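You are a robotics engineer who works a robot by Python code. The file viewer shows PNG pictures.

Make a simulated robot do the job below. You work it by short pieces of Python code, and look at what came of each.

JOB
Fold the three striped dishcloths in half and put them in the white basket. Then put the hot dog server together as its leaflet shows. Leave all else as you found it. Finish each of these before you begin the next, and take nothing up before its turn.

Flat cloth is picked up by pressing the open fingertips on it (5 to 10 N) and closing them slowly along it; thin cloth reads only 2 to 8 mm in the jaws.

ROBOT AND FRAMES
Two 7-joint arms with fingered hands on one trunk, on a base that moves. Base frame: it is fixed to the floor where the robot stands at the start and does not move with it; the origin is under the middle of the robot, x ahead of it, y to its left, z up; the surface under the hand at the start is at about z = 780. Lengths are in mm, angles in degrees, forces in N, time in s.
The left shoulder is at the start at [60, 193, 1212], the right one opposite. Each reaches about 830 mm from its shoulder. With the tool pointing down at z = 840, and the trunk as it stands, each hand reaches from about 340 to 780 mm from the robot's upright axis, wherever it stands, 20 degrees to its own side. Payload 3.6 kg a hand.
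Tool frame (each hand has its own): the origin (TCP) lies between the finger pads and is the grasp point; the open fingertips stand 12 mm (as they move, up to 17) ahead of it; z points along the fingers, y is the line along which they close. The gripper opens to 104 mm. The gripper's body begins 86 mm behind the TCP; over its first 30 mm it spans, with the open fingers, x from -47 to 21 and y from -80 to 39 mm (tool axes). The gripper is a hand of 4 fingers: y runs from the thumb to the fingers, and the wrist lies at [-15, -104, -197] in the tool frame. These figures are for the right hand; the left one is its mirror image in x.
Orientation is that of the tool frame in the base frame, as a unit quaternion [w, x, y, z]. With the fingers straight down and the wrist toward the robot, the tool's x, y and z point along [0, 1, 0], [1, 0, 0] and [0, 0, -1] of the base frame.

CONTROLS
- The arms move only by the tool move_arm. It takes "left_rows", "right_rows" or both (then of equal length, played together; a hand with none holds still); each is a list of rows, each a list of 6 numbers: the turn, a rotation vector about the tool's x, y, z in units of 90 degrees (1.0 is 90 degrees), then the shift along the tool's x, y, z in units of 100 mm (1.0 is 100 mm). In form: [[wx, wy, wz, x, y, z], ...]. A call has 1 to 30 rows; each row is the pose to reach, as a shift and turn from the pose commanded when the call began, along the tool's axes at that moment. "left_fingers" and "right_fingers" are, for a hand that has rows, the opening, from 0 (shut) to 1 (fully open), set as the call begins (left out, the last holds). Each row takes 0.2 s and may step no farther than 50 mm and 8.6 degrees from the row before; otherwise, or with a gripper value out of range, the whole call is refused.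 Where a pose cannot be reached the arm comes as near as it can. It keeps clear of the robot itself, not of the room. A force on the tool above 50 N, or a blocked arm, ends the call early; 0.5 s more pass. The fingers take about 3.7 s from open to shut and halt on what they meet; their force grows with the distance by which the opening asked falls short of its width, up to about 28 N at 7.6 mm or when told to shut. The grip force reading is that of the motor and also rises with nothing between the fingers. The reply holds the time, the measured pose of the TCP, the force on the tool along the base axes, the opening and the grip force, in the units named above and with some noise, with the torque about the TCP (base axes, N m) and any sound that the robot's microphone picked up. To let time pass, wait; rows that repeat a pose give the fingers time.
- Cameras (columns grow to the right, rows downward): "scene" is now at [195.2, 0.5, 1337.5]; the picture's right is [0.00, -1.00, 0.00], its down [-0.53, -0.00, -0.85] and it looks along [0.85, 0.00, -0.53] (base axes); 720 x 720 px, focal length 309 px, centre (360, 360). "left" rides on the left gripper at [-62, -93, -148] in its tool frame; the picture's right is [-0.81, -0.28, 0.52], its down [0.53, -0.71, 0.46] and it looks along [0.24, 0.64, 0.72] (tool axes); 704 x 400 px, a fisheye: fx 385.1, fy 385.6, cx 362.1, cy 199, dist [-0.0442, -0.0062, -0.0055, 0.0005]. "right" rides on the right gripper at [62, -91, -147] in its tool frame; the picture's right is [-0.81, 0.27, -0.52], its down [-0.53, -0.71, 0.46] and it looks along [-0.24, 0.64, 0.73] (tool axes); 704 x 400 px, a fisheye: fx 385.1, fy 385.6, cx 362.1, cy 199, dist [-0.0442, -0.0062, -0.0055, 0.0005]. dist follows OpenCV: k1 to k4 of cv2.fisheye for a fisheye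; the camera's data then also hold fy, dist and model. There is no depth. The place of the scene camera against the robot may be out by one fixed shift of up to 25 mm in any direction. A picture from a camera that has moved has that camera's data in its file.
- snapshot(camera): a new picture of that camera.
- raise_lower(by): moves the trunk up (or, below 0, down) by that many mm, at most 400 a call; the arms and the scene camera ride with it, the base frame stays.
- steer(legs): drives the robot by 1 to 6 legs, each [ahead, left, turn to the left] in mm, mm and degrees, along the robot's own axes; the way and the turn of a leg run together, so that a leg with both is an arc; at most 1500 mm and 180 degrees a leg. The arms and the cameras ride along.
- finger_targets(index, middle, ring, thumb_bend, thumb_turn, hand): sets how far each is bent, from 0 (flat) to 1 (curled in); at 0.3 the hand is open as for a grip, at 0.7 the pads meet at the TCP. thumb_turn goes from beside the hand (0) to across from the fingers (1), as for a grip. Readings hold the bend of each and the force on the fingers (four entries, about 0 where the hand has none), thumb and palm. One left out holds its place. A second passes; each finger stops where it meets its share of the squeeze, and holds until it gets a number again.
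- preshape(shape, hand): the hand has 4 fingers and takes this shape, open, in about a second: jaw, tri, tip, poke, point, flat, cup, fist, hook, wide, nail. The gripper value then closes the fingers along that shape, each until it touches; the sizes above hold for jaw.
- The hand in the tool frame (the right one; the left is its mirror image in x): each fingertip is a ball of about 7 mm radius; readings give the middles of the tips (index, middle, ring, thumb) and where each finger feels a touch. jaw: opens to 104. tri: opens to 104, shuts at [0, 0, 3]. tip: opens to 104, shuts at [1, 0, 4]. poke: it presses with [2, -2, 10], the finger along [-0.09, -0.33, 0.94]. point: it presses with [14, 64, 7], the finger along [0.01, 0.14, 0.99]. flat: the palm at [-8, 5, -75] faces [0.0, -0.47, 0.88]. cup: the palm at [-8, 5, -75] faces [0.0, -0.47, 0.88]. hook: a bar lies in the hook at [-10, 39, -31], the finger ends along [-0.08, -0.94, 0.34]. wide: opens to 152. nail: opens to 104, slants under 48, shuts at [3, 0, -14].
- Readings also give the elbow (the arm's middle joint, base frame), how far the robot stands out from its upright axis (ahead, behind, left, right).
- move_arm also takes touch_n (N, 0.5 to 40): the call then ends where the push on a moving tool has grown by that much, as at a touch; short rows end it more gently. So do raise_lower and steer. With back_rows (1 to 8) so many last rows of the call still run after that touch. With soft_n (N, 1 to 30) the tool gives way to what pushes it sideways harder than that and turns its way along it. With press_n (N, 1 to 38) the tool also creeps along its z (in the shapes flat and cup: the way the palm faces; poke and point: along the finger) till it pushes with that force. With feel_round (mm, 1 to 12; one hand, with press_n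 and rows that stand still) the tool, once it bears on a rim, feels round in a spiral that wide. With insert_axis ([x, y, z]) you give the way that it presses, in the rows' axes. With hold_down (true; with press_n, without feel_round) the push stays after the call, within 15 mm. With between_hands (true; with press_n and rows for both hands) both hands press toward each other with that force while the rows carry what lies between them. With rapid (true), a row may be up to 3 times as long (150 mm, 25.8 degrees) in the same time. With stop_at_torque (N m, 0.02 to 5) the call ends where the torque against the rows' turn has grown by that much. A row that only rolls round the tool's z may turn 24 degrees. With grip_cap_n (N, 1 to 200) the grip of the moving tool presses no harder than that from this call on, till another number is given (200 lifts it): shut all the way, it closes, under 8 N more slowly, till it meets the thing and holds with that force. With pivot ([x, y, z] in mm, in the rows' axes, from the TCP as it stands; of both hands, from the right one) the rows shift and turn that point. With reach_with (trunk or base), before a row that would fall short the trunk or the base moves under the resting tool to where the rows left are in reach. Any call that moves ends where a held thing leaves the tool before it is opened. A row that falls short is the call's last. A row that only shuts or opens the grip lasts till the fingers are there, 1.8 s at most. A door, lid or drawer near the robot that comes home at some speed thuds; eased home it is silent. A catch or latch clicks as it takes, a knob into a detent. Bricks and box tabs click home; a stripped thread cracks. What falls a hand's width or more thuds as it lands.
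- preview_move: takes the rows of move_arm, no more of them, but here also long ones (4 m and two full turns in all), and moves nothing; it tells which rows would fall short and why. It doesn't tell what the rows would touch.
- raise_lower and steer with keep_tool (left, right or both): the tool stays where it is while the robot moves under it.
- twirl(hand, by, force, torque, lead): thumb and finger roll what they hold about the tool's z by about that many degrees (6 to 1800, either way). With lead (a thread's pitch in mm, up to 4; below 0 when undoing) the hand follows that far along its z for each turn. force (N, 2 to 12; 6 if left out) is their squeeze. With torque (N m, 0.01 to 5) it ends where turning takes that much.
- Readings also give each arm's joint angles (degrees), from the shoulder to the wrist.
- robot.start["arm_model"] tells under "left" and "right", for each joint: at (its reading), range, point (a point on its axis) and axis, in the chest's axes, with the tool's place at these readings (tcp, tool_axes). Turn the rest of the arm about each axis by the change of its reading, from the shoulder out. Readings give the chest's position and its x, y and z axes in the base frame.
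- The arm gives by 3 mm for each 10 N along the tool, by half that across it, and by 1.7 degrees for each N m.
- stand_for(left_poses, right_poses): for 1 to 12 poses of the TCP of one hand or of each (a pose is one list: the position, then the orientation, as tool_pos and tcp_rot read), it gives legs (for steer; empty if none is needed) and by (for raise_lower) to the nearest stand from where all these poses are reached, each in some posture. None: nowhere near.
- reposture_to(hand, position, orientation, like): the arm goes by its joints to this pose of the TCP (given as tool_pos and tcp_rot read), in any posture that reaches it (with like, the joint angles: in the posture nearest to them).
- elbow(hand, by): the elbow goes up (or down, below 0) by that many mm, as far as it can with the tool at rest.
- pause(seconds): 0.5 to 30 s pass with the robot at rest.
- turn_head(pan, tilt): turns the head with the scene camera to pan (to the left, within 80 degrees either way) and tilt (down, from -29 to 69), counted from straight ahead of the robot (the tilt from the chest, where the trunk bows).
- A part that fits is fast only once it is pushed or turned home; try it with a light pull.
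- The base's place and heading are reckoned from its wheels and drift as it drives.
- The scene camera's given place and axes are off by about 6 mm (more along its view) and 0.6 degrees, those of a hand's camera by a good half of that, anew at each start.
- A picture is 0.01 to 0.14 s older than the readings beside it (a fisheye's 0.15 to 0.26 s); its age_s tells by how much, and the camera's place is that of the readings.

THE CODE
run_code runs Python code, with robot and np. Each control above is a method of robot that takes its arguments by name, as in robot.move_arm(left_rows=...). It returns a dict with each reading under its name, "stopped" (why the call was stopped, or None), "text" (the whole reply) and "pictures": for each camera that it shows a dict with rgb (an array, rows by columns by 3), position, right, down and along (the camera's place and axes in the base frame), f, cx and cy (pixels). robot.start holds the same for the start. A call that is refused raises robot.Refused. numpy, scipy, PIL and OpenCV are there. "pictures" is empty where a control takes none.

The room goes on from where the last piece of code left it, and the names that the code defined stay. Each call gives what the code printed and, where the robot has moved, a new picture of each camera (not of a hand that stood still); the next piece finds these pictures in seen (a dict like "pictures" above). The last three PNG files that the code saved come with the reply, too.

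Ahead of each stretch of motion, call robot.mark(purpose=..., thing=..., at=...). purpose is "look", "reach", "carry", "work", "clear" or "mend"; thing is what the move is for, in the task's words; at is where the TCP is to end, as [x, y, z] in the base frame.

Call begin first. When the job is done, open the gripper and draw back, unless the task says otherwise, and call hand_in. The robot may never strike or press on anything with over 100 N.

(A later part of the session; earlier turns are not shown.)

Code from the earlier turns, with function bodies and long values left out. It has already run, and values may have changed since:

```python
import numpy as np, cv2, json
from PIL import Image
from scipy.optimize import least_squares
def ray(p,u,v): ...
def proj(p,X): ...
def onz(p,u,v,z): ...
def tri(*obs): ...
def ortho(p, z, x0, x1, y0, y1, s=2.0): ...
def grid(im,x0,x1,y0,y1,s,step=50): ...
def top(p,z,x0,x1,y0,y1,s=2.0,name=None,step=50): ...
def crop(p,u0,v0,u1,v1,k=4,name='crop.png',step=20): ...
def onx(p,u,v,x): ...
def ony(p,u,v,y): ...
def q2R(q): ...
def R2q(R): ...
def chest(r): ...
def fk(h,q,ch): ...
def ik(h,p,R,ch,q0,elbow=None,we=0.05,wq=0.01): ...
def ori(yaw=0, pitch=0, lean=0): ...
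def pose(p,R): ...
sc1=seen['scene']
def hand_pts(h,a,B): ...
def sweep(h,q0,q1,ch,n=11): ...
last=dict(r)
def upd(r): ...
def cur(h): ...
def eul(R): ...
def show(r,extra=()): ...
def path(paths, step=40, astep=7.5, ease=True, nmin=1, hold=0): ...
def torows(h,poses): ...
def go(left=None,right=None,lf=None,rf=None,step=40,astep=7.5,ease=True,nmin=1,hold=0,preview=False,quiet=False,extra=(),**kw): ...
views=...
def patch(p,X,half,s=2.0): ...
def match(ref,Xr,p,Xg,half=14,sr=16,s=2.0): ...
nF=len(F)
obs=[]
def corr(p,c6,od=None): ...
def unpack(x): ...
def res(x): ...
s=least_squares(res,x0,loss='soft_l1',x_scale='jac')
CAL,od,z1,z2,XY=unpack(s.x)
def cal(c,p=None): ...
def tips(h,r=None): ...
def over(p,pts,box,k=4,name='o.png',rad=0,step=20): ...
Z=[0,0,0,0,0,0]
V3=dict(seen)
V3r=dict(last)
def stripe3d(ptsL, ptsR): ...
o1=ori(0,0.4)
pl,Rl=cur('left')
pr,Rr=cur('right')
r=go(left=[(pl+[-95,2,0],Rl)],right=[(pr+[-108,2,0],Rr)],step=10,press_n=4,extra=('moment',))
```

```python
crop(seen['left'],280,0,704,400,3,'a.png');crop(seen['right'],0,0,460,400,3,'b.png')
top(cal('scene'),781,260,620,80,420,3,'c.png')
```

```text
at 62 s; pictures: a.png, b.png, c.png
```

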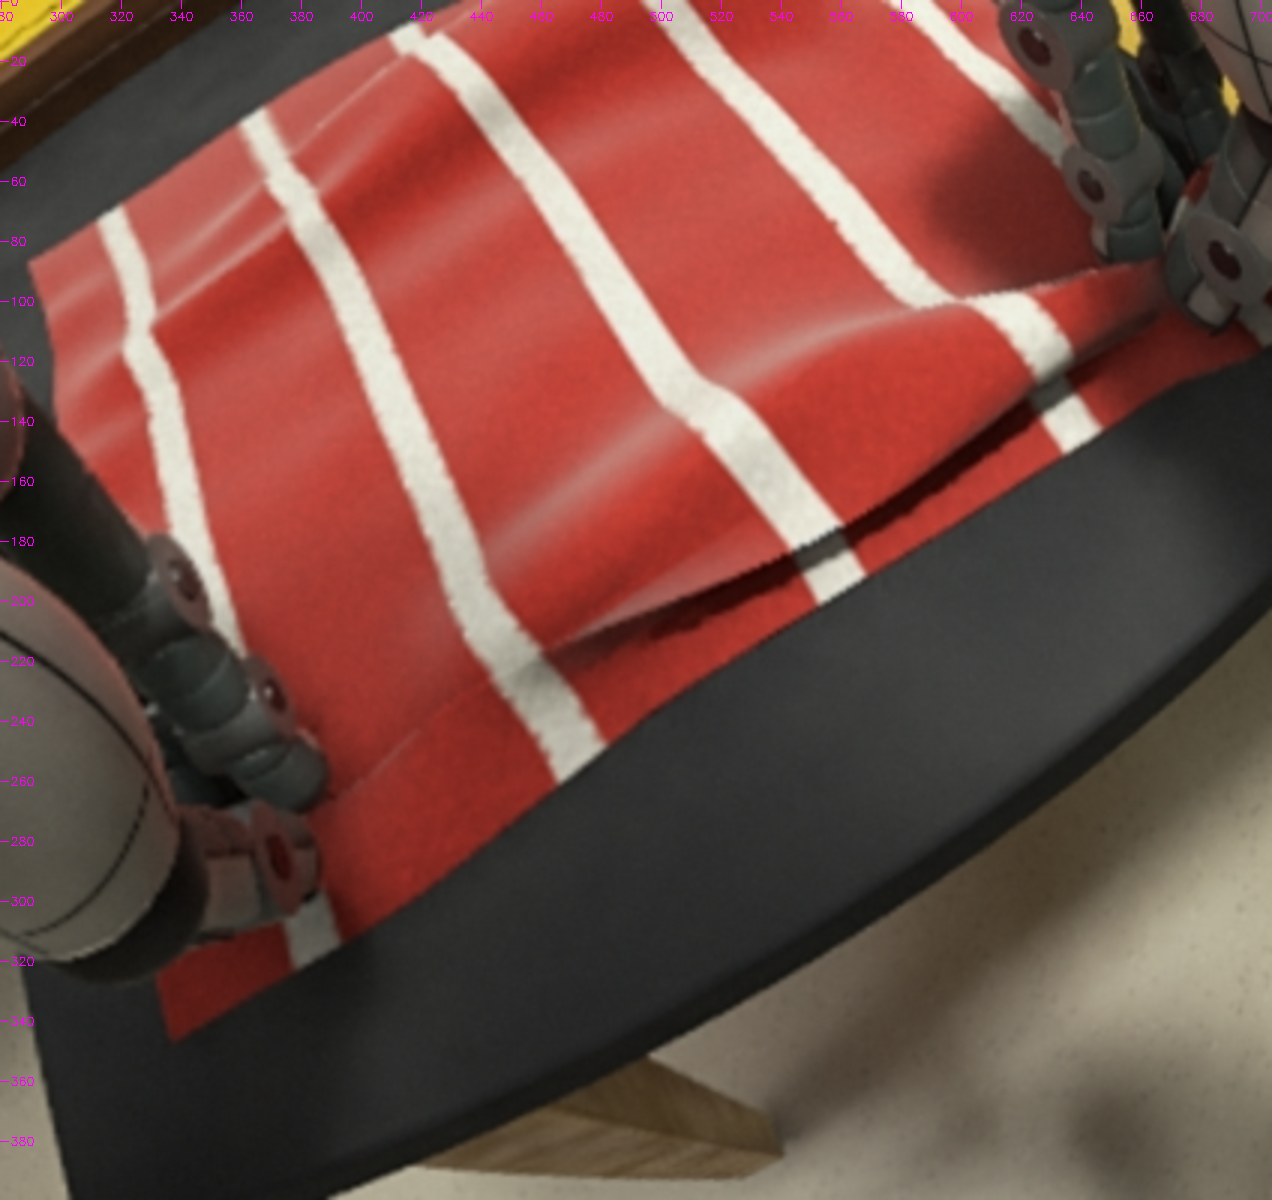

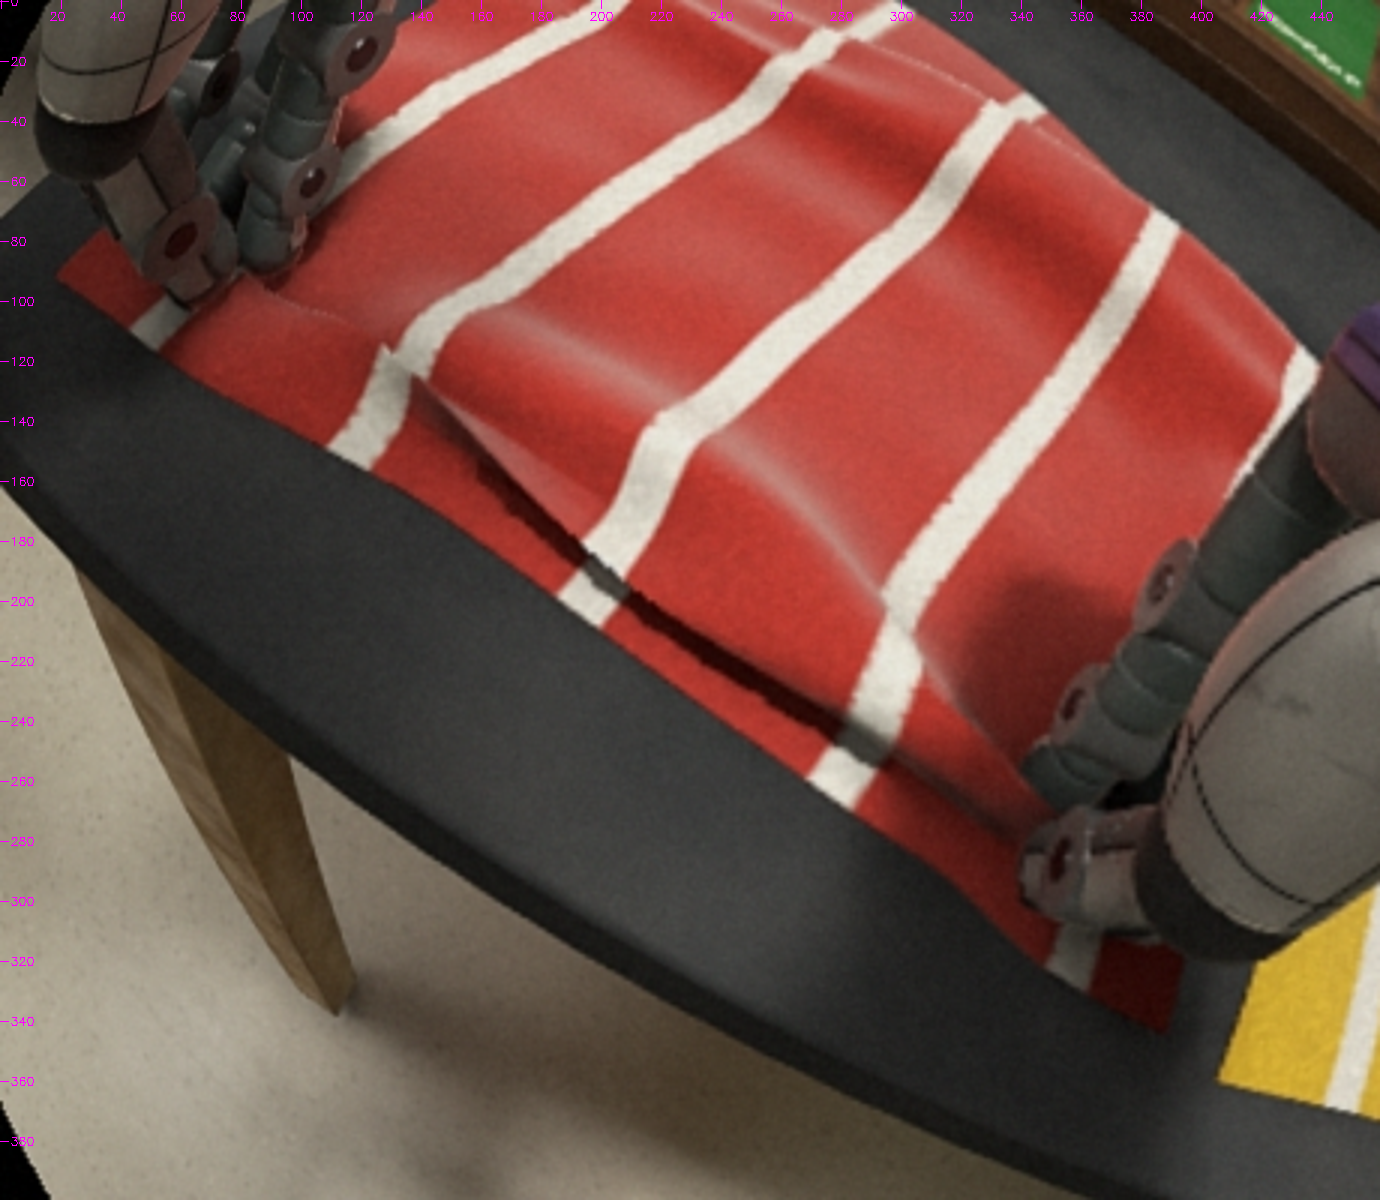

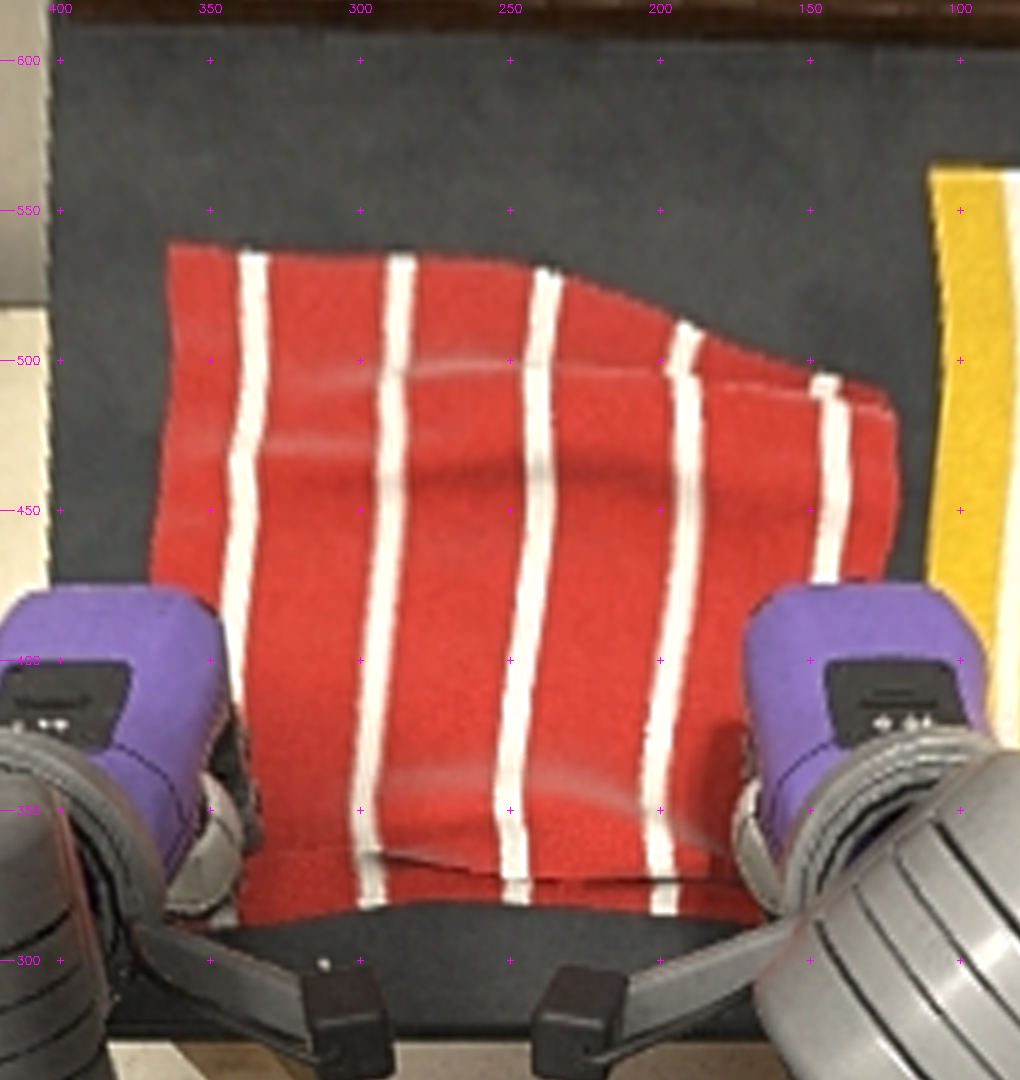

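```python
robot.mark(purpose='work',thing='red dishcloth',at=[345,163,835])
r=upd(robot.move_arm(left_rows=[Z]*2,right_rows=[Z]*2,left_fingers=0,right_fingers=0,grip_cap_n=10));show(r,('fingertips',))
pl,Rl=cur('left');pr,Rr=cur('right')
r=go(left=[(pl+[5,0,42],Rl)],right=[(pr+[5,0,42],Rr)],step=8,extra=('fingertips',))
```

```text
t 62.4 stopped None | base [-40.7, 214.1, 0.3] chest [2.2, 217.8, 1220.0] out [420.0, 260.0, 480.0, 350.0]
  left [334.6, 344.8, 792.2] ypl [-0.   0.5  0.3] F [1.0, -0.1, 3.0] w 0.0 g 9.9 elb [163.0, 636.0, 1048.0] q [65, 51, -88, 130, 5, -78, 88]
      fingertips [[-6.7, 2.6, 3.7], [10.8, 3.4, 3.5], [26.3, -0.1, 0.0], [2.3, -3.6, 0.5]]
  right [334.4, 163.4, 792.5] ypl [-0.   0.6  0.1] F [0.7, 0.3, 5.3] w 0.0 g 10.1 elb [42.0, -59.0, 911.0] q [24, 19, -42, 125, -13, -85, 46]
      fingertips [[5.0, -0.1, 2.5], [-11.7, 2.8, 4.1], [-28.2, -0.5, 1.4], [-0.6, -12.9, 3.0]]
  * left_mean force [2.25, 0.15, 3.39]
  * right_mean force [1.77, 0.18, 5.47]
  * left joints allow a turn about the tool's z of [70.0, -50.0]
  * right joints allow a turn about the tool's z of [60.0, -270.0]
t 63.6 stopped stopped in row 4 (left hand): the held thing left the tool; the commanded pose is now the measured one | base [-40.7, 214.1, 0.3] chest [2.4, 217.7, 1220.0] out [420.0, 260.0, 490.0, 340.0]
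  left [336.4, 345.9, 812.0] ypl [-0.   0.4  0.2] F [0.3, -0.3, 0.2] w 0.0 g 10.2 elb [165.0, 640.0, 1055.0] q [66, 52, -86, 132, 8, -80, 86]
      fingertips [[-6.7, 2.6, 3.7], [10.8, 3.4, 3.5], [27.2, 1.4, 0.3], [0.9, -5.0, 1.1]]
  right [336.6, 163.1, 812.1] ypl [-0.   0.3 -0. ] F [-0.4, 0.0, -0.5] w 0.0 g 10.4 elb [50.0, -55.0, 910.0] q [26, 18, -42, 128, -12, -89, 44]
      fingertips [[5.0, -0.1, 2.5], [-10.6, 1.4, 3.8], [-28.2, -0.5, 1.4], [-0.6, -12.9, 3.0]]
  * left joints allow a turn about the tool's z of [70.0, -40.0]
  * right joints allow a turn about the tool's z of [60.0, -270.0]
  * stopped in row 4 (left hand) the held thing left the tool; the commanded pose is now the measured one
at 64 s; pictures: scene, right, left
```

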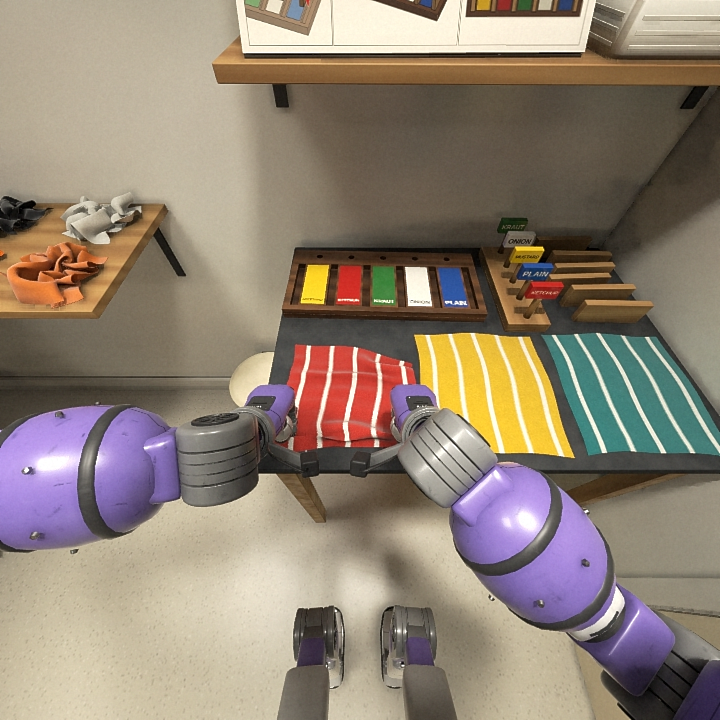

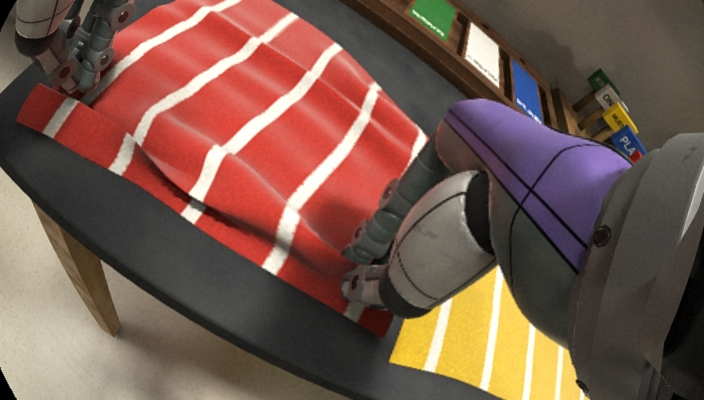

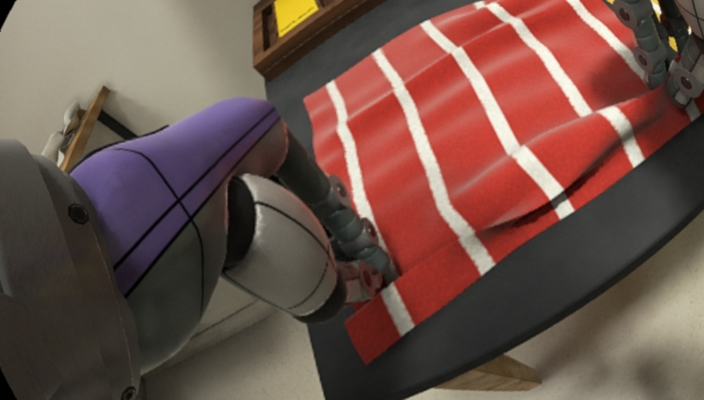

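```python
VIEWS=[]
def keep(tag=''):
    VIEWS.append((tag,dict(seen),dict(last)))
keep('cornerheld')
T3=np.vstack([tips('left',V3r),tips('right',V3r)])
a=over(V3['left'],T3,(300,170,390,250),8,None,7,10);b=over(V3['right'],T3,(340,170,430,250),8,None,7,10)
Image.fromarray(np.hstack([a,b])).save('a.png')
a=over(V3['left'],T3,(590,0,680,70),8,None,7,10);b=over(V3['right'],T3,(65,0,155,70),8,None,7,10)
Image.fromarray(np.hstack([a,b])).save('b.png')
print(proj(V3['left'],T3),proj(V3['right'],T3))
```

```text
[[355.7 212.4]
 [330.  227.4]
 [303.6 238.5]
 [388.6 345.9]
 [618.7  40.8]
 [635.5  30.3]
 [647.6  14.1]
 [719.4 121.1]] [[106.4  38. ]
 [ 90.4  25.8]
 [ 77.4  11.5]
 [  6.6 114. ]
 [367.7 210.9]
 [392.3 227.5]
 [420.2 237.2]
 [331.3 347.8]]
at 64 s; pictures: a.png, b.png
```

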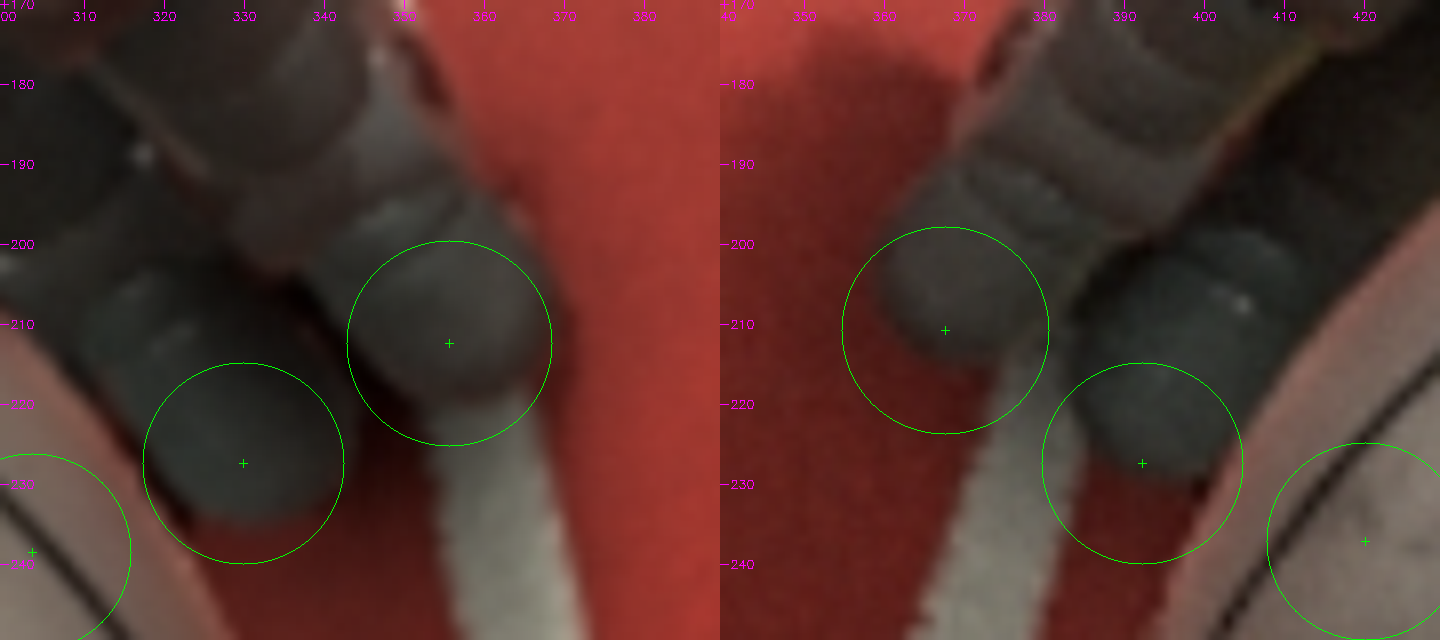

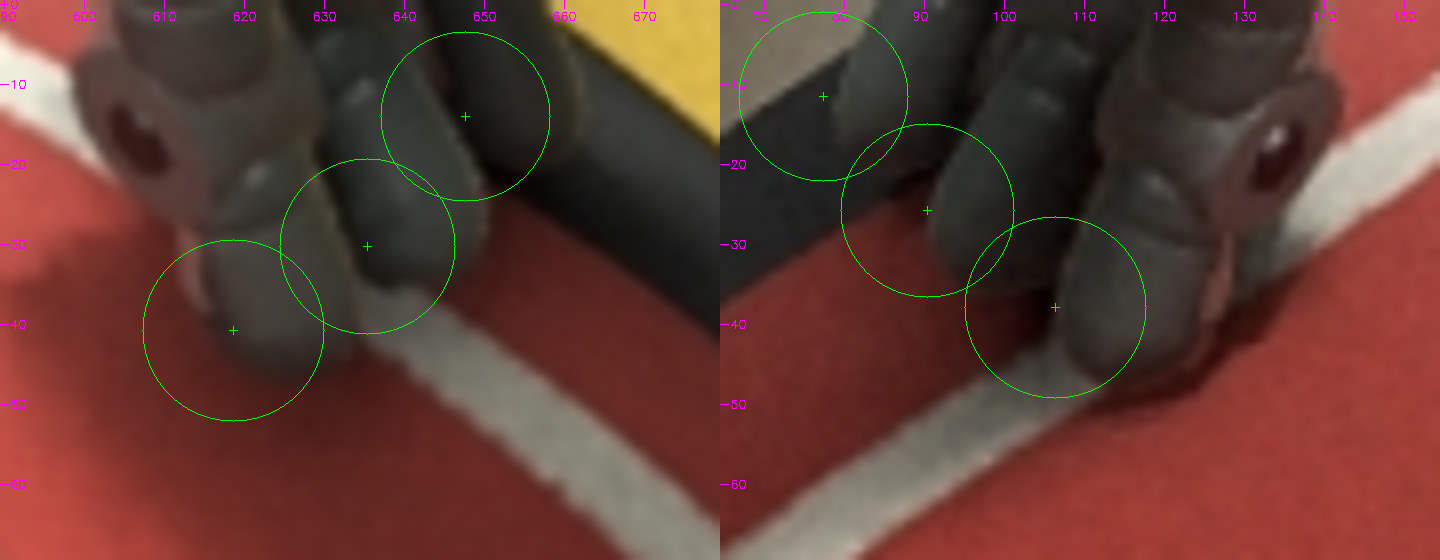

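```python
views=views[:8]+[('left',V3['left'],1),('right',V3['right'],1),('right',VIEWS[0][1]['right'],1)]
obs=[o for o in obs if o[1]<8]
ref=corr(sc1,CAL['scene'],od)
XF=np.c_[XY,np.where(np.arange(len(XY))<nF,z1,z2)]
for vi in range(8,len(views)):
    c,p,st=views[vi];pc=corr(p,CAL[c])
    for i,X in enumerate(XF):
        if vi==10 and i<14: continue
        uv=proj(pc,X)
        if not(12<uv[0]<692 and 12<uv[1]<388):continue
        Xm,sco=match(ref,X,pc,X,12,10)
        if Xm is not None and sco>0.88: obs.append((i,vi,*proj(pc,Xm)))
ob=np.array(obs);print([int((ob[:,1]==v).sum()) for v in range(len(views))])
TIP=[(8,'left',0,356,207.5),(8,'left',1,331,222.5),(8,'right',0,625,37),(8,'right',1,640,26.5),(9,'right',0,371,203.5),(9,'right',1,395,217.5),(9,'left',0,116.5,38),(9,'left',1,100.5,26)]
def res2(x):
    off=x[-2:];x=x[:-2]
    C,od,z1,z2,XY=unpack(x);X=np.c_[XY,np.where(np.arange(len(XY))<nF,z1,z2)];e=[];Q=[]
    for vi,(c,p,st) in enumerate(views):
        o=ob[ob[:,1]==vi];q=corr(p,C[c],od if st==0 else None);Q.append(q)
        e.append(((proj(q,X[o[:,0].astype(int)])-o[:,2:])/0.6).ravel())
    for vi,h,k,u,v in TIP:
        P=(np.array(V3r[h+'_fingertips'][k])+[0,off[0],off[1]])@q2R(V3r[h+'_tcp_rot']).T+np.array(V3r[h+'_tool_pos'])
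        e.append((proj(Q[vi],P)-[u,v])/0.7)
    pr=[C['scene'][:3]/4,C['scene'][3:6]/.4,C['scene'][6:]/12,C['left'][:3]/2.3,C['left'][3:]/.25,C['right'][:3]/2.3,C['right'][3:]/.25,od/np.array([4,4,.3]),[(z1-782)/1],off/1.5]
    return np.concatenate(e+pr)
s2=least_squares(res2,np.r_[s.x,0,0],loss='soft_l1',x_scale='jac');CAL,od,z1,z2,XY=unpack(s2.x[:-2])
np.set_printoptions(precision=2);print(CAL,od,z1,z2,s2.x[-2:],np.median(np.abs(s2.fun))*.6,np.percentile(np.abs(s2.fun),95)*.6);print(s2.fun[-43:-27]*.7);np.set_printoptions(precision=1)
print(XY[:nF].reshape(3,7,4)[:,[0,3,6]])
```

```text
[58, 62, 25, 20, 54, 22, 34, 27, 4, 13, 2]
{'scene': array([-1.17,  0.37, -3.03, -0.41,  0.3 ,  0.06, 13.67,  9.83,  2.61]), 'left': array([ 0.54, -0.02,  1.64, -0.4 , -0.65, -0.57]), 'right': array([-1.04,  2.66, -8.76, -0.02,  0.01,  0.05])} [ 0.71 -2.09  0.09] 781.7413604228723 807.7482856247275 [ 0.63 -1.62] 0.1682786642002725 1.5250557296336176
[ 0.94  0.15 -0.14  0.07 -0.96  0.32  0.88  0.55  0.15 -0.17 -0.26  2.    0.37 -1.96  0.25 -1.99]
[[[ 567.5  384.3  307.7  390.7]
  [ 573.3  257.2  311.4  262.3]
  [ 563.4  136.   304.1  140.8]]

 [[ 568.4  109.6  307.7  114.1]
  [ 574.   -19.2  310.9  -14.5]
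  [ 563.8 -140.6  303.5 -136.5]]

 [[ 568.7 -166.2  306.6 -162.1]
  [ 574.1 -295.1  310.4 -291.3]
  [ 563.8 -418.1  303.3 -413.9]]]
at 64 s; pictures: none, as the robot has not moved
```

```python
Lc,Rc,Sc=cal('left'),cal('right'),cal('scene')
def stripes3d(views,seedP,n=60):
    pass
crop(seen['left'],280,0,704,400,3,'a.png');crop(seen['right'],0,0,460,400,3,'b.png')
top(Sc,782,260,620,80,420,3,'c.png')
```

```text
at 64 s; pictures: a.png, b.png, c.png
```

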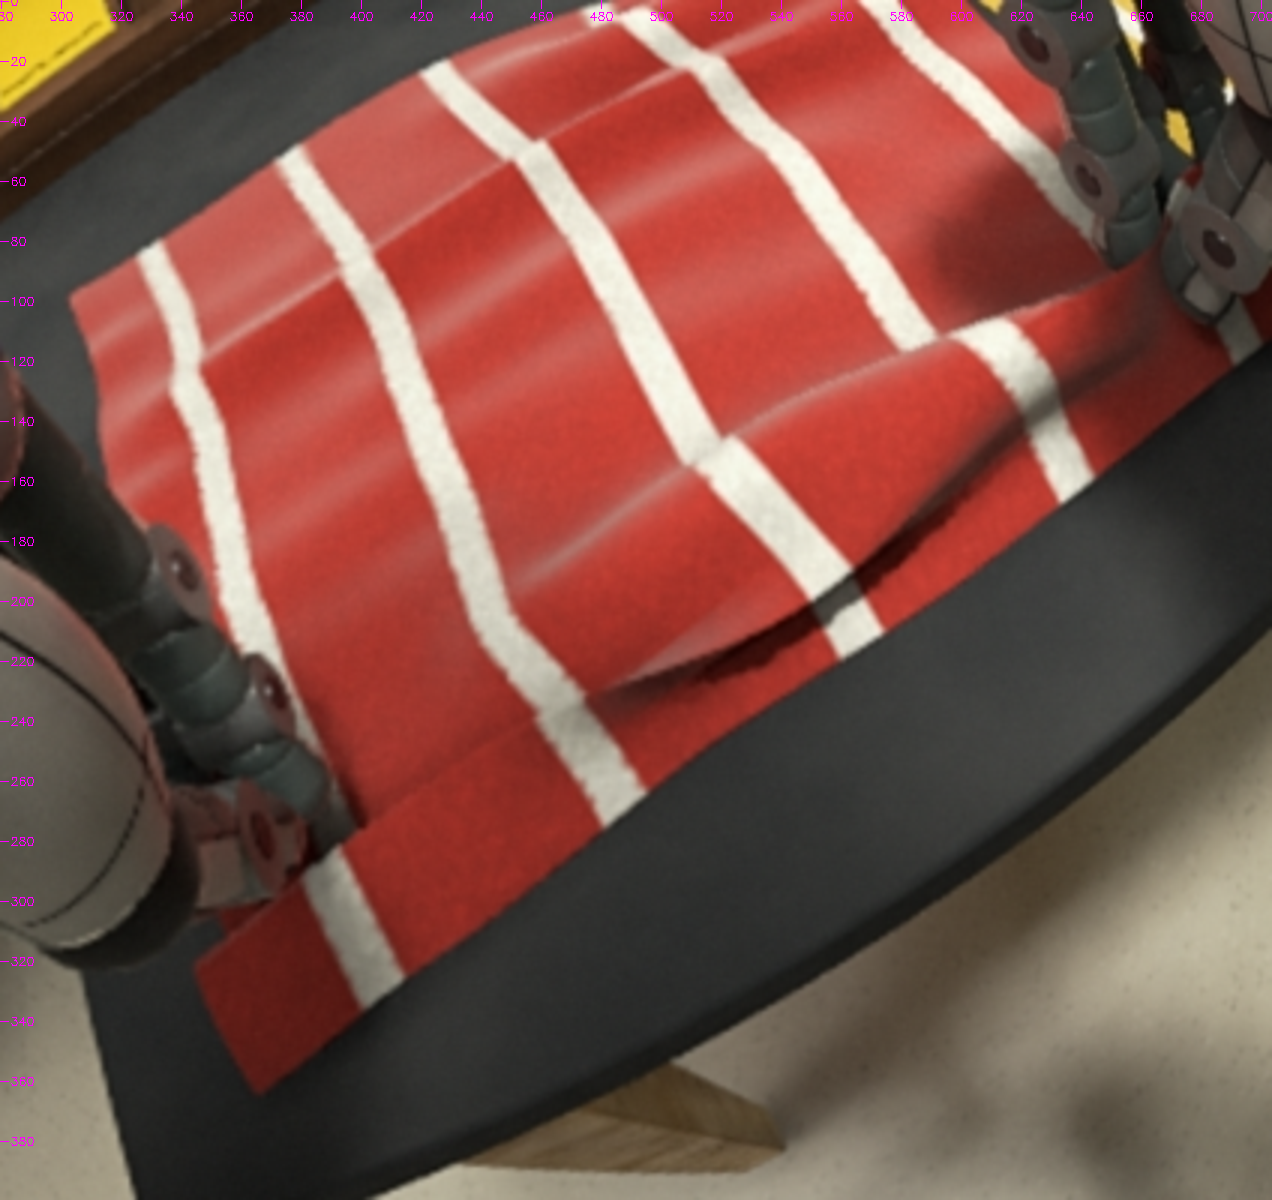

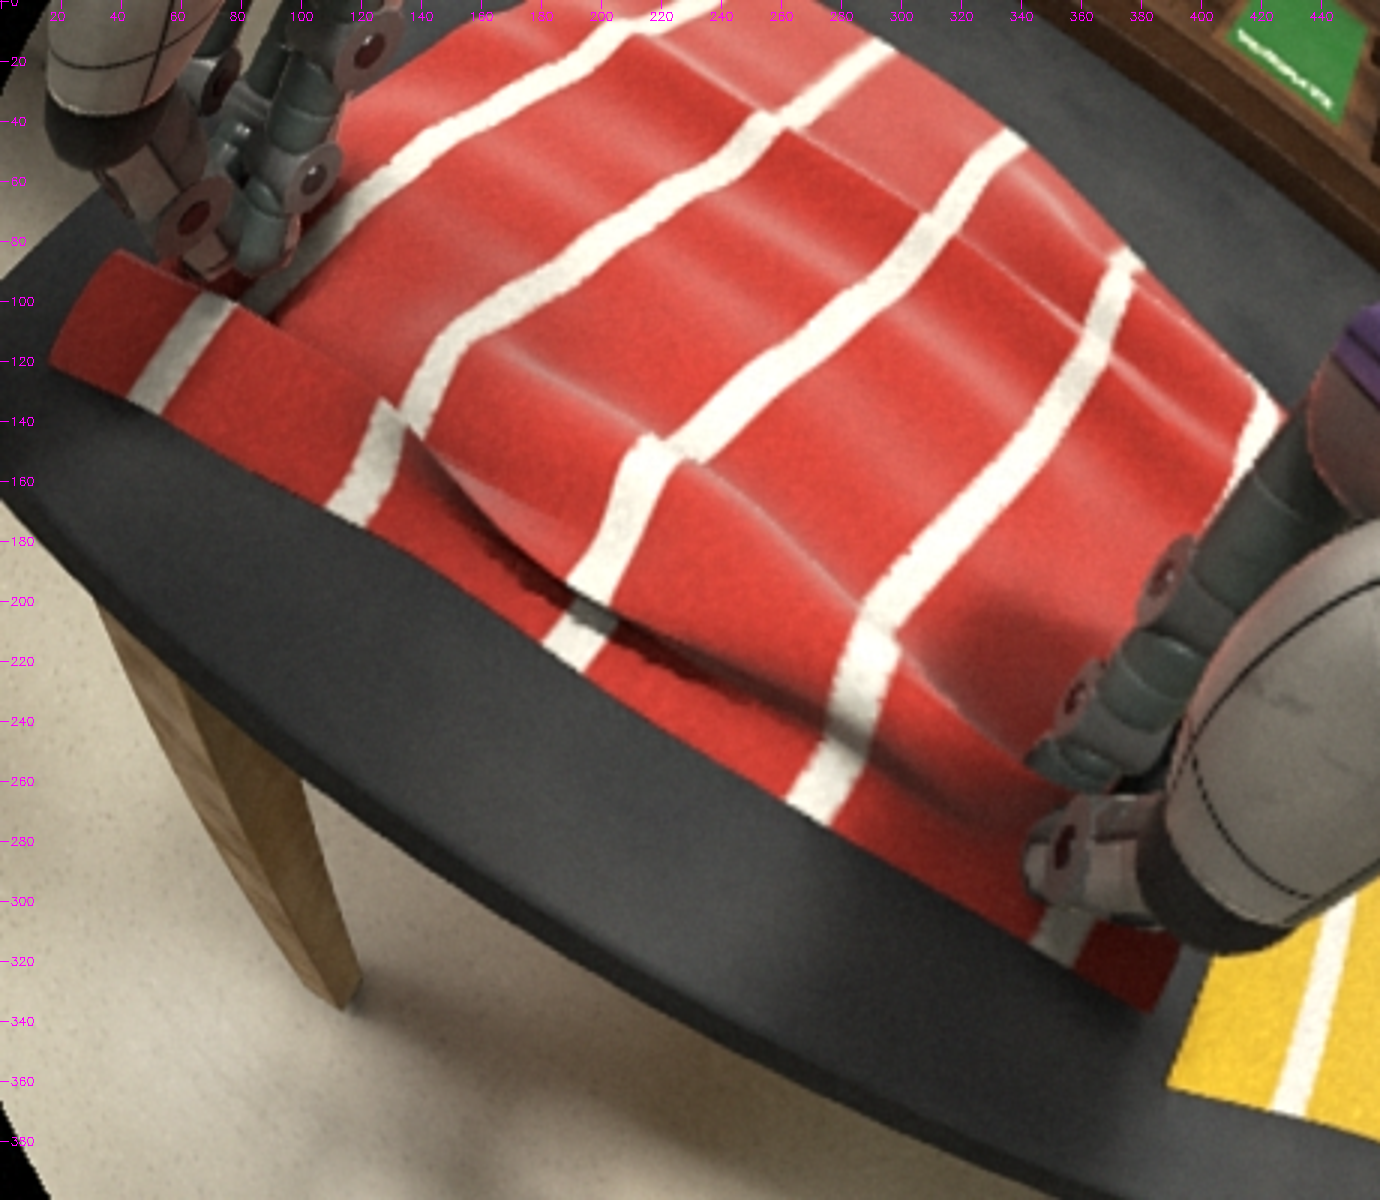

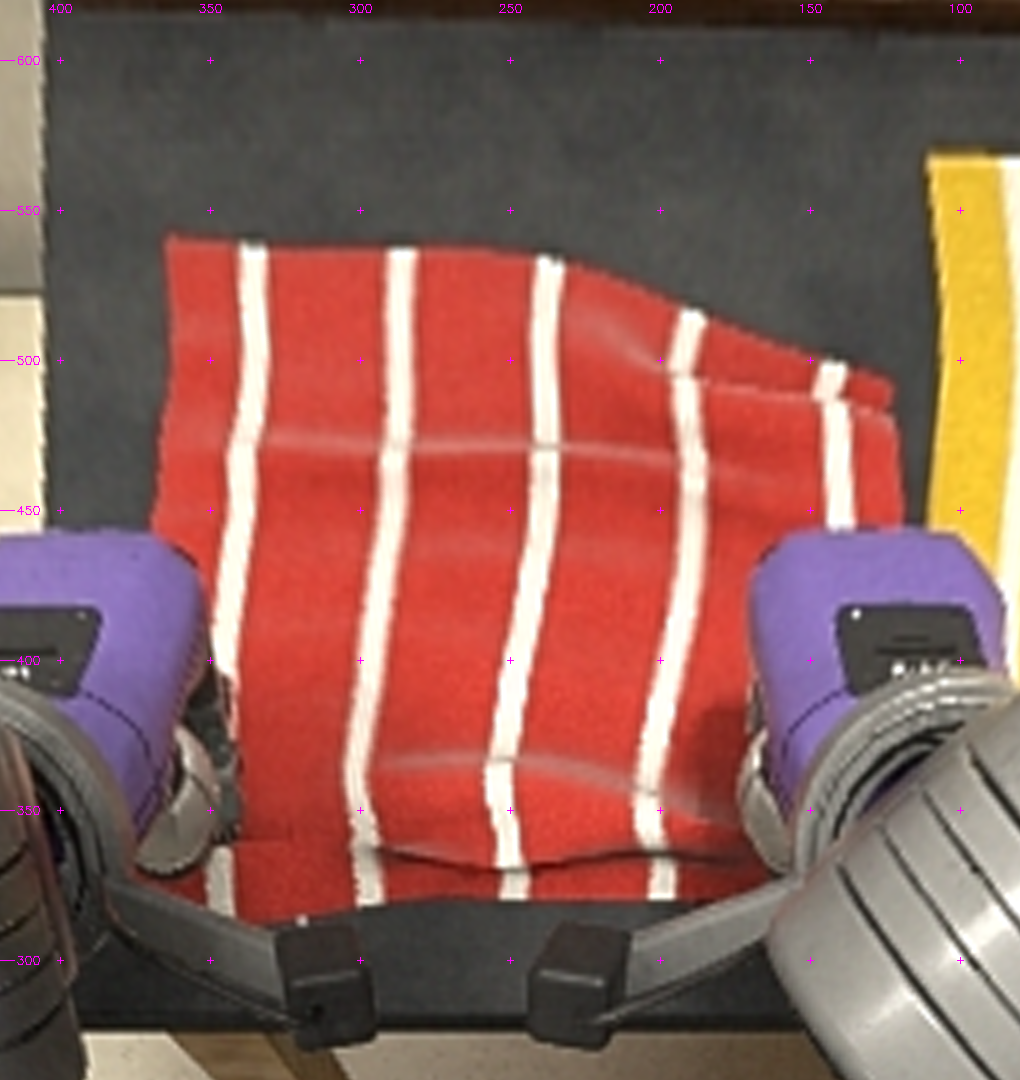

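```python
for n,a,b in [('corner',(365,363),(17,120)),('crest0',(344,322),(40,83)),('crest1',(387,286),(73,99)),('near1',(407,330),(47,136)),('crest2',(466,235),(131,137)),('near2',(487,270),(115,172)),('near3',(566,215),(187,219)),('top3',(519,150),(218,148)),('near4',(637,163),(268,270)),('top4',(606,109),(291,208)),('w1',(341,122),(208,10)),('w2',(398,86),(256,41)),('w3',(455,50),(312,75)),('far2',(376,50),(294,15)),('far3',(424,22),(337,45))]:
    print(n,tri((Lc,*a),(Rc,*b)))
```

```text
corner (array([303.1, 372.7, 785.1]), array([0.8, 0.8]))
crest0 (array([325.1, 372. , 796.4]), array([1., 1.]))
crest1 (array([330.4, 342.4, 798.3]), array([0.4, 0.4]))
near1 (array([308.3, 343.9, 787.9]), array([0.2, 0.2]))
crest2 (array([332. , 296.3, 800.4]), array([0.5, 0.5]))
near2 (array([318. , 296.2, 784.9]), array([0.8, 0.8]))
near3 (array([319.8, 248.9, 785.5]), array([0.5, 0.5]))
top3 (array([350. , 253.7, 809.7]), array([0.2, 0.2]))
near4 (array([319.7, 200. , 785.8]), array([0.4, 0.4]))
top4 (array([336.7, 208.3, 818.5]), array([0.9, 0.9]))
w1 (array([463.1, 335.4, 794.3]), array([1., 1.]))
w2 (array([459.1, 287. , 795.7]), array([0.7, 0.7]))
w3 (array([462.6, 238.3, 793.6]), array([0.1, 0.1]))
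far2 (array([528.8, 285.3, 789.2]), array([0.3, 0.3]))
far3 (array([523.4, 238. , 790.3]), array([0., 0.]))
at 64 s; pictures: none, as the robot has not moved
```

```python
robot.mark(purpose='mend',thing='red dishcloth',at=[336,343,792])
r=go(left=[((336,344,826),o1),((336,343,824),o1)],lf=0.68,nmin=11,quiet=True,grip_cap_n=200)
r=go(left=[((336,343,796),o1)],step=14,quiet=True)
r=upd(robot.move_arm(left_rows=[Z]*5,press_n=5));show(r,('moment',))
r=upd(robot.move_arm(left_rows=[Z]*2,press_n=5,left_fingers=0.25));show(r,('moment','fingertips'))
```

```text
t 68.3 stopped None | base [-40.7, 214.1, 0.3] chest [2.1, 217.6, 1220.0] out [450.0, 260.0, 480.0, 340.0]
  left [336.4, 343.3, 792.0] ypl [ 0.2  0.8 -0.3] F [0.0, 0.6, 4.5] w 70.0 g 0.0 elb [162.0, 633.0, 1043.0] q [64, 51, -86, 129, 5, -79, 86]
      moment [0.02, -0.13, 0.0]
  right [336.4, 163.0, 812.0] ypl [-0.   0.4  0.1] F [-0.2, 0.1, -0.4] w 0.0 g 10.0 elb [50.0, -55.0, 910.0] q [26, 18, -42, 128, -12, -89, 44]
      moment [0.0, -0.07, -0.01]
  * left_mean force [0.31, 0.27, 2.59]
  * right_mean force [-0.32, 0.1, -0.45]
  * left joints allow a turn about the tool's z of [70.0, -50.0]
t 71.0 stopped None | base [-40.7, 214.1, 0.3] chest [2.2, 217.7, 1220.0] out [440.0, 260.0, 480.0, 340.0]
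  left [337.1, 342.8, 792.0] ypl [ 0.2  0.7 -0.2] F [1.7, 0.6, 6.5] w 17.6 g 0.8 elb [162.0, 633.0, 1043.0] q [64, 50, -86, 129, 5, -79, 86]
      moment [-0.02, -0.05, 0.03]
      fingertips [[-6.2, 8.7, 3.8], [10.9, 25.7, 2.8], [27.7, 15.2, 0.2], [0.4, -10.2, 1.9]]
  right [336.5, 163.0, 812.0] ypl [-0.   0.4  0.1] F [-0.3, 0.1, -0.5] w 0.0 g 10.0 elb [50.0, -55.0, 910.0] q [26, 18, -42, 128, -12, -89, 44]
      moment [0.0, -0.09, -0.01]
      fingertips [[5.0, -0.1, 2.5], [-10.6, 1.4, 3.8], [-28.2, -0.5, 1.4], [-0.6, -12.9, 3.0]]
  * left_mean force [1.5, 0.36, 6.26]
  * left_touch [None, None, None, [-3.1, -12.7, 11.9]]
  * right_mean force [-0.34, 0.1, -0.46]
  * left joints allow a turn about the tool's z of [70.0, -50.0]
at 71 s; pictures: scene, left
```

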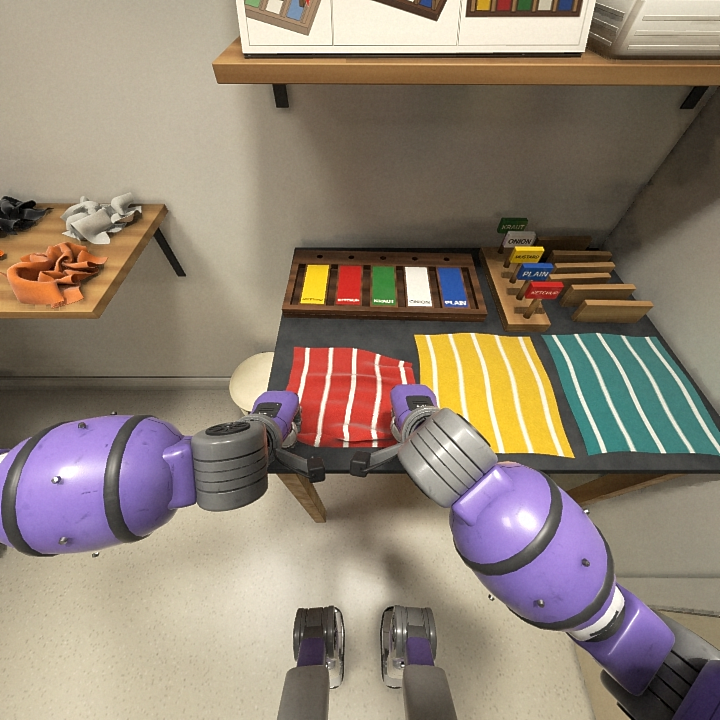

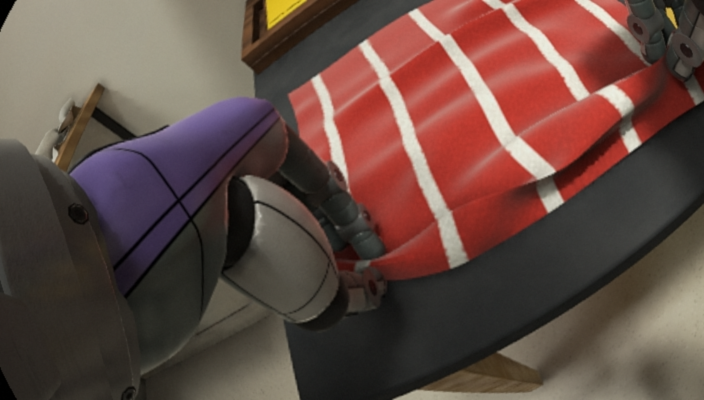

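```python
robot.mark(purpose='work',thing='red dishcloth',at=[350,343,850])
r=upd(robot.move_arm(left_rows=[Z]*3,press_n=2.5,left_fingers=0,grip_cap_n=10));show(r,('moment','fingertips'))
pl,Rl=cur('left');pr,Rr=cur('right')
r=go(left=[((340,344,815),o1),((350,344,850),o1)],right=[((340,163,825),o1),((350,162,850),o1)],step=10,extra=('fingertips',))
```

```text
t 72.3 stopped None | base [-40.7, 214.1, 0.3] chest [2.3, 217.6, 1220.0] out [440.0, 260.0, 480.0, 340.0]
  left [336.7, 343.2, 792.9] ypl [ 0.2  0.6 -0.2] F [2.2, -0.6, 3.6] w 11.5 g 10.2 elb [162.0, 633.0, 1044.0] q [64, 51, -86, 129, 5, -79, 86]
      moment [0.04, -0.01, 0.05]
      fingertips [[-6.2, 8.7, 3.8], [11.0, 22.1, 2.9], [26.7, 12.6, 0.2], [0.6, -6.0, 2.2]]
  right [336.7, 163.0, 812.1] ypl [-0.   0.4  0.1] F [-0.4, 0.1, -0.4] w 0.0 g 10.2 elb [50.0, -55.0, 910.0] q [26, 18, -42, 128, -12, -89, 44]
      moment [0.0, -0.08, -0.01]
      fingertips [[5.0, -0.1, 2.5], [-10.6, 1.4, 3.8], [-28.2, -0.5, 1.4], [-0.6, -12.9, 3.0]]
  * left_mean force [2.26, 0.11, 3.25]
  * right_mean force [-0.38, 0.09, -0.44]
  * left joints allow a turn about the tool's z of [70.0, -50.0]
t 74.2 stopped None | base [-40.7, 214.1, 0.3] chest [2.4, 217.7, 1220.0] out [450.0, 260.0, 490.0, 330.0]
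  left [349.7, 344.5, 849.2] ypl [ 0.   0.4 -0.2] F [0.5, -0.1, -0.2] w 9.2 g 10.4 elb [174.0, 639.0, 1063.0] q [69, 52, -80, 135, 15, -85, 82]
      fingertips [[-6.0, 8.9, 5.1], [10.8, 20.5, 1.9], [25.9, 9.5, 0.0], [0.6, -6.0, 2.2]]
  right [350.2, 161.9, 850.0] ypl [-0.   0.4  0.1] F [-0.3, 0.4, -0.3] w 0.0 g 10.0 elb [75.0, -44.0, 911.0] q [30, 16, -39, 131, -9, -97, 40]
      fingertips [[5.0, -0.1, 2.5], [-10.6, 1.4, 3.8], [-28.2, -0.5, 1.4], [-0.6, -12.9, 3.0]]
  * left joints allow a turn about the tool's z of [260.0, -80.0]
  * right joints allow a turn about the tool's z of [60.0, -260.0]
at 74 s; pictures: scene, right, left
```

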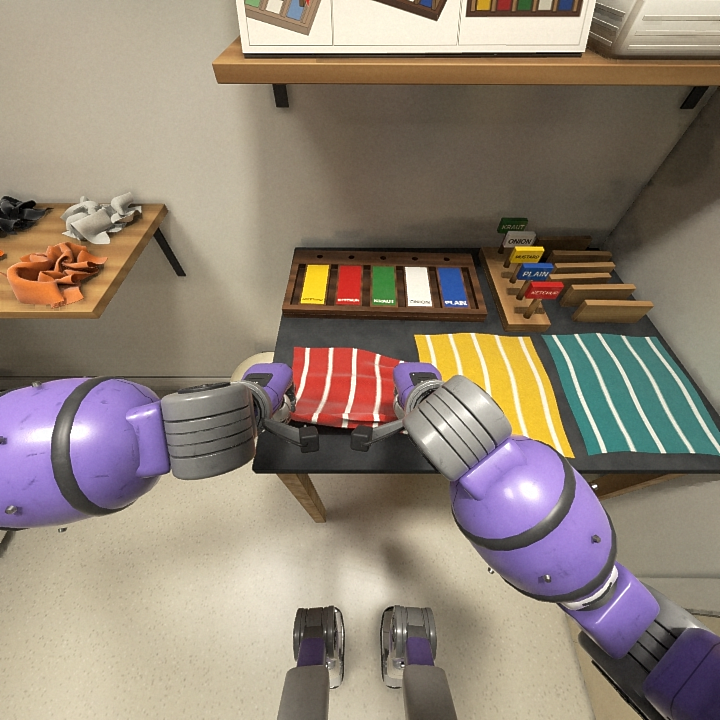

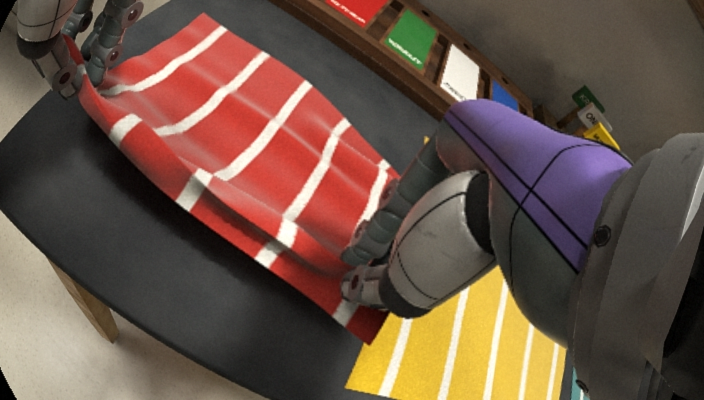

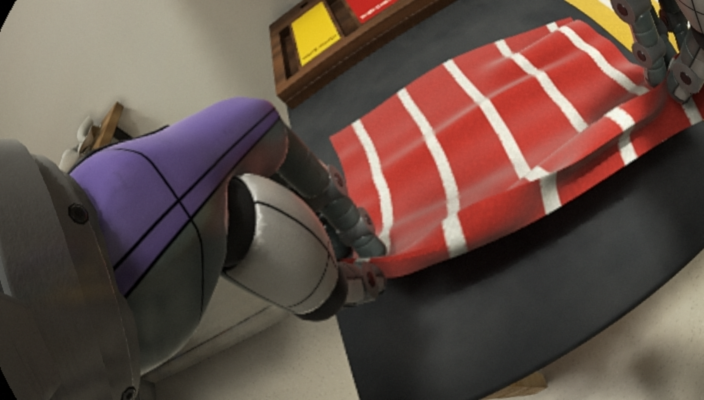

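```python
robot.mark(purpose='work',thing='red dishcloth',at=[490,160,1060])
o2=ori(0,25)
go(left=[((420,346,940),ori(0,12)),((490,347,1060),o2)],right=[((420,160,940),ori(0,12)),((490,160,1060),o2)],step=22,preview=True)
r=go(left=[((420,346,940),ori(0,12)),((490,347,1060),o2)],right=[((420,160,940),ori(0,12)),((490,160,1060),o2)],step=22)
```

```text
13 rows: every row is in reach
left fingertips at the last pose, as now bent (base frame): [[501.0, 341.0, 1058.0], [509.0, 358.0, 1065.0], [499.0, 374.0, 1063.0], [486.0, 347.0, 1055.0]]
right fingertips at the last pose, as now bent (base frame): [[491.0, 165.0, 1057.0], [493.0, 149.0, 1057.0], [490.0, 132.0, 1059.0], [479.0, 159.0, 1052.0]]
t 77.2 stopped None | base [-40.7, 214.1, 0.3] chest [2.5, 217.6, 1219.6] out [570.0, 260.0, 480.0, 320.0]
  left [490.2, 346.7, 1059.0] ypl [-0.1 24.7  0.1] F [0.0, -1.3, -0.3] w 9.2 g 9.9 elb [227.0, 632.0, 1134.0] q [91, 50, -67, 132, 22, -86, 73]
  right [490.0, 159.6, 1059.9] ypl [-0.1 25.1 -0.1] F [-0.1, 1.4, -1.0] w 0.0 g 10.1 elb [224.0, -27.0, 978.0] q [61, 13, -35, 128, -5, -100, 36]
  * left joints allow a turn about the tool's z of [250.0, -90.0]
  * right joints allow a turn about the tool's z of [60.0, -250.0]
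at 78 s; pictures: scene, right, left
```

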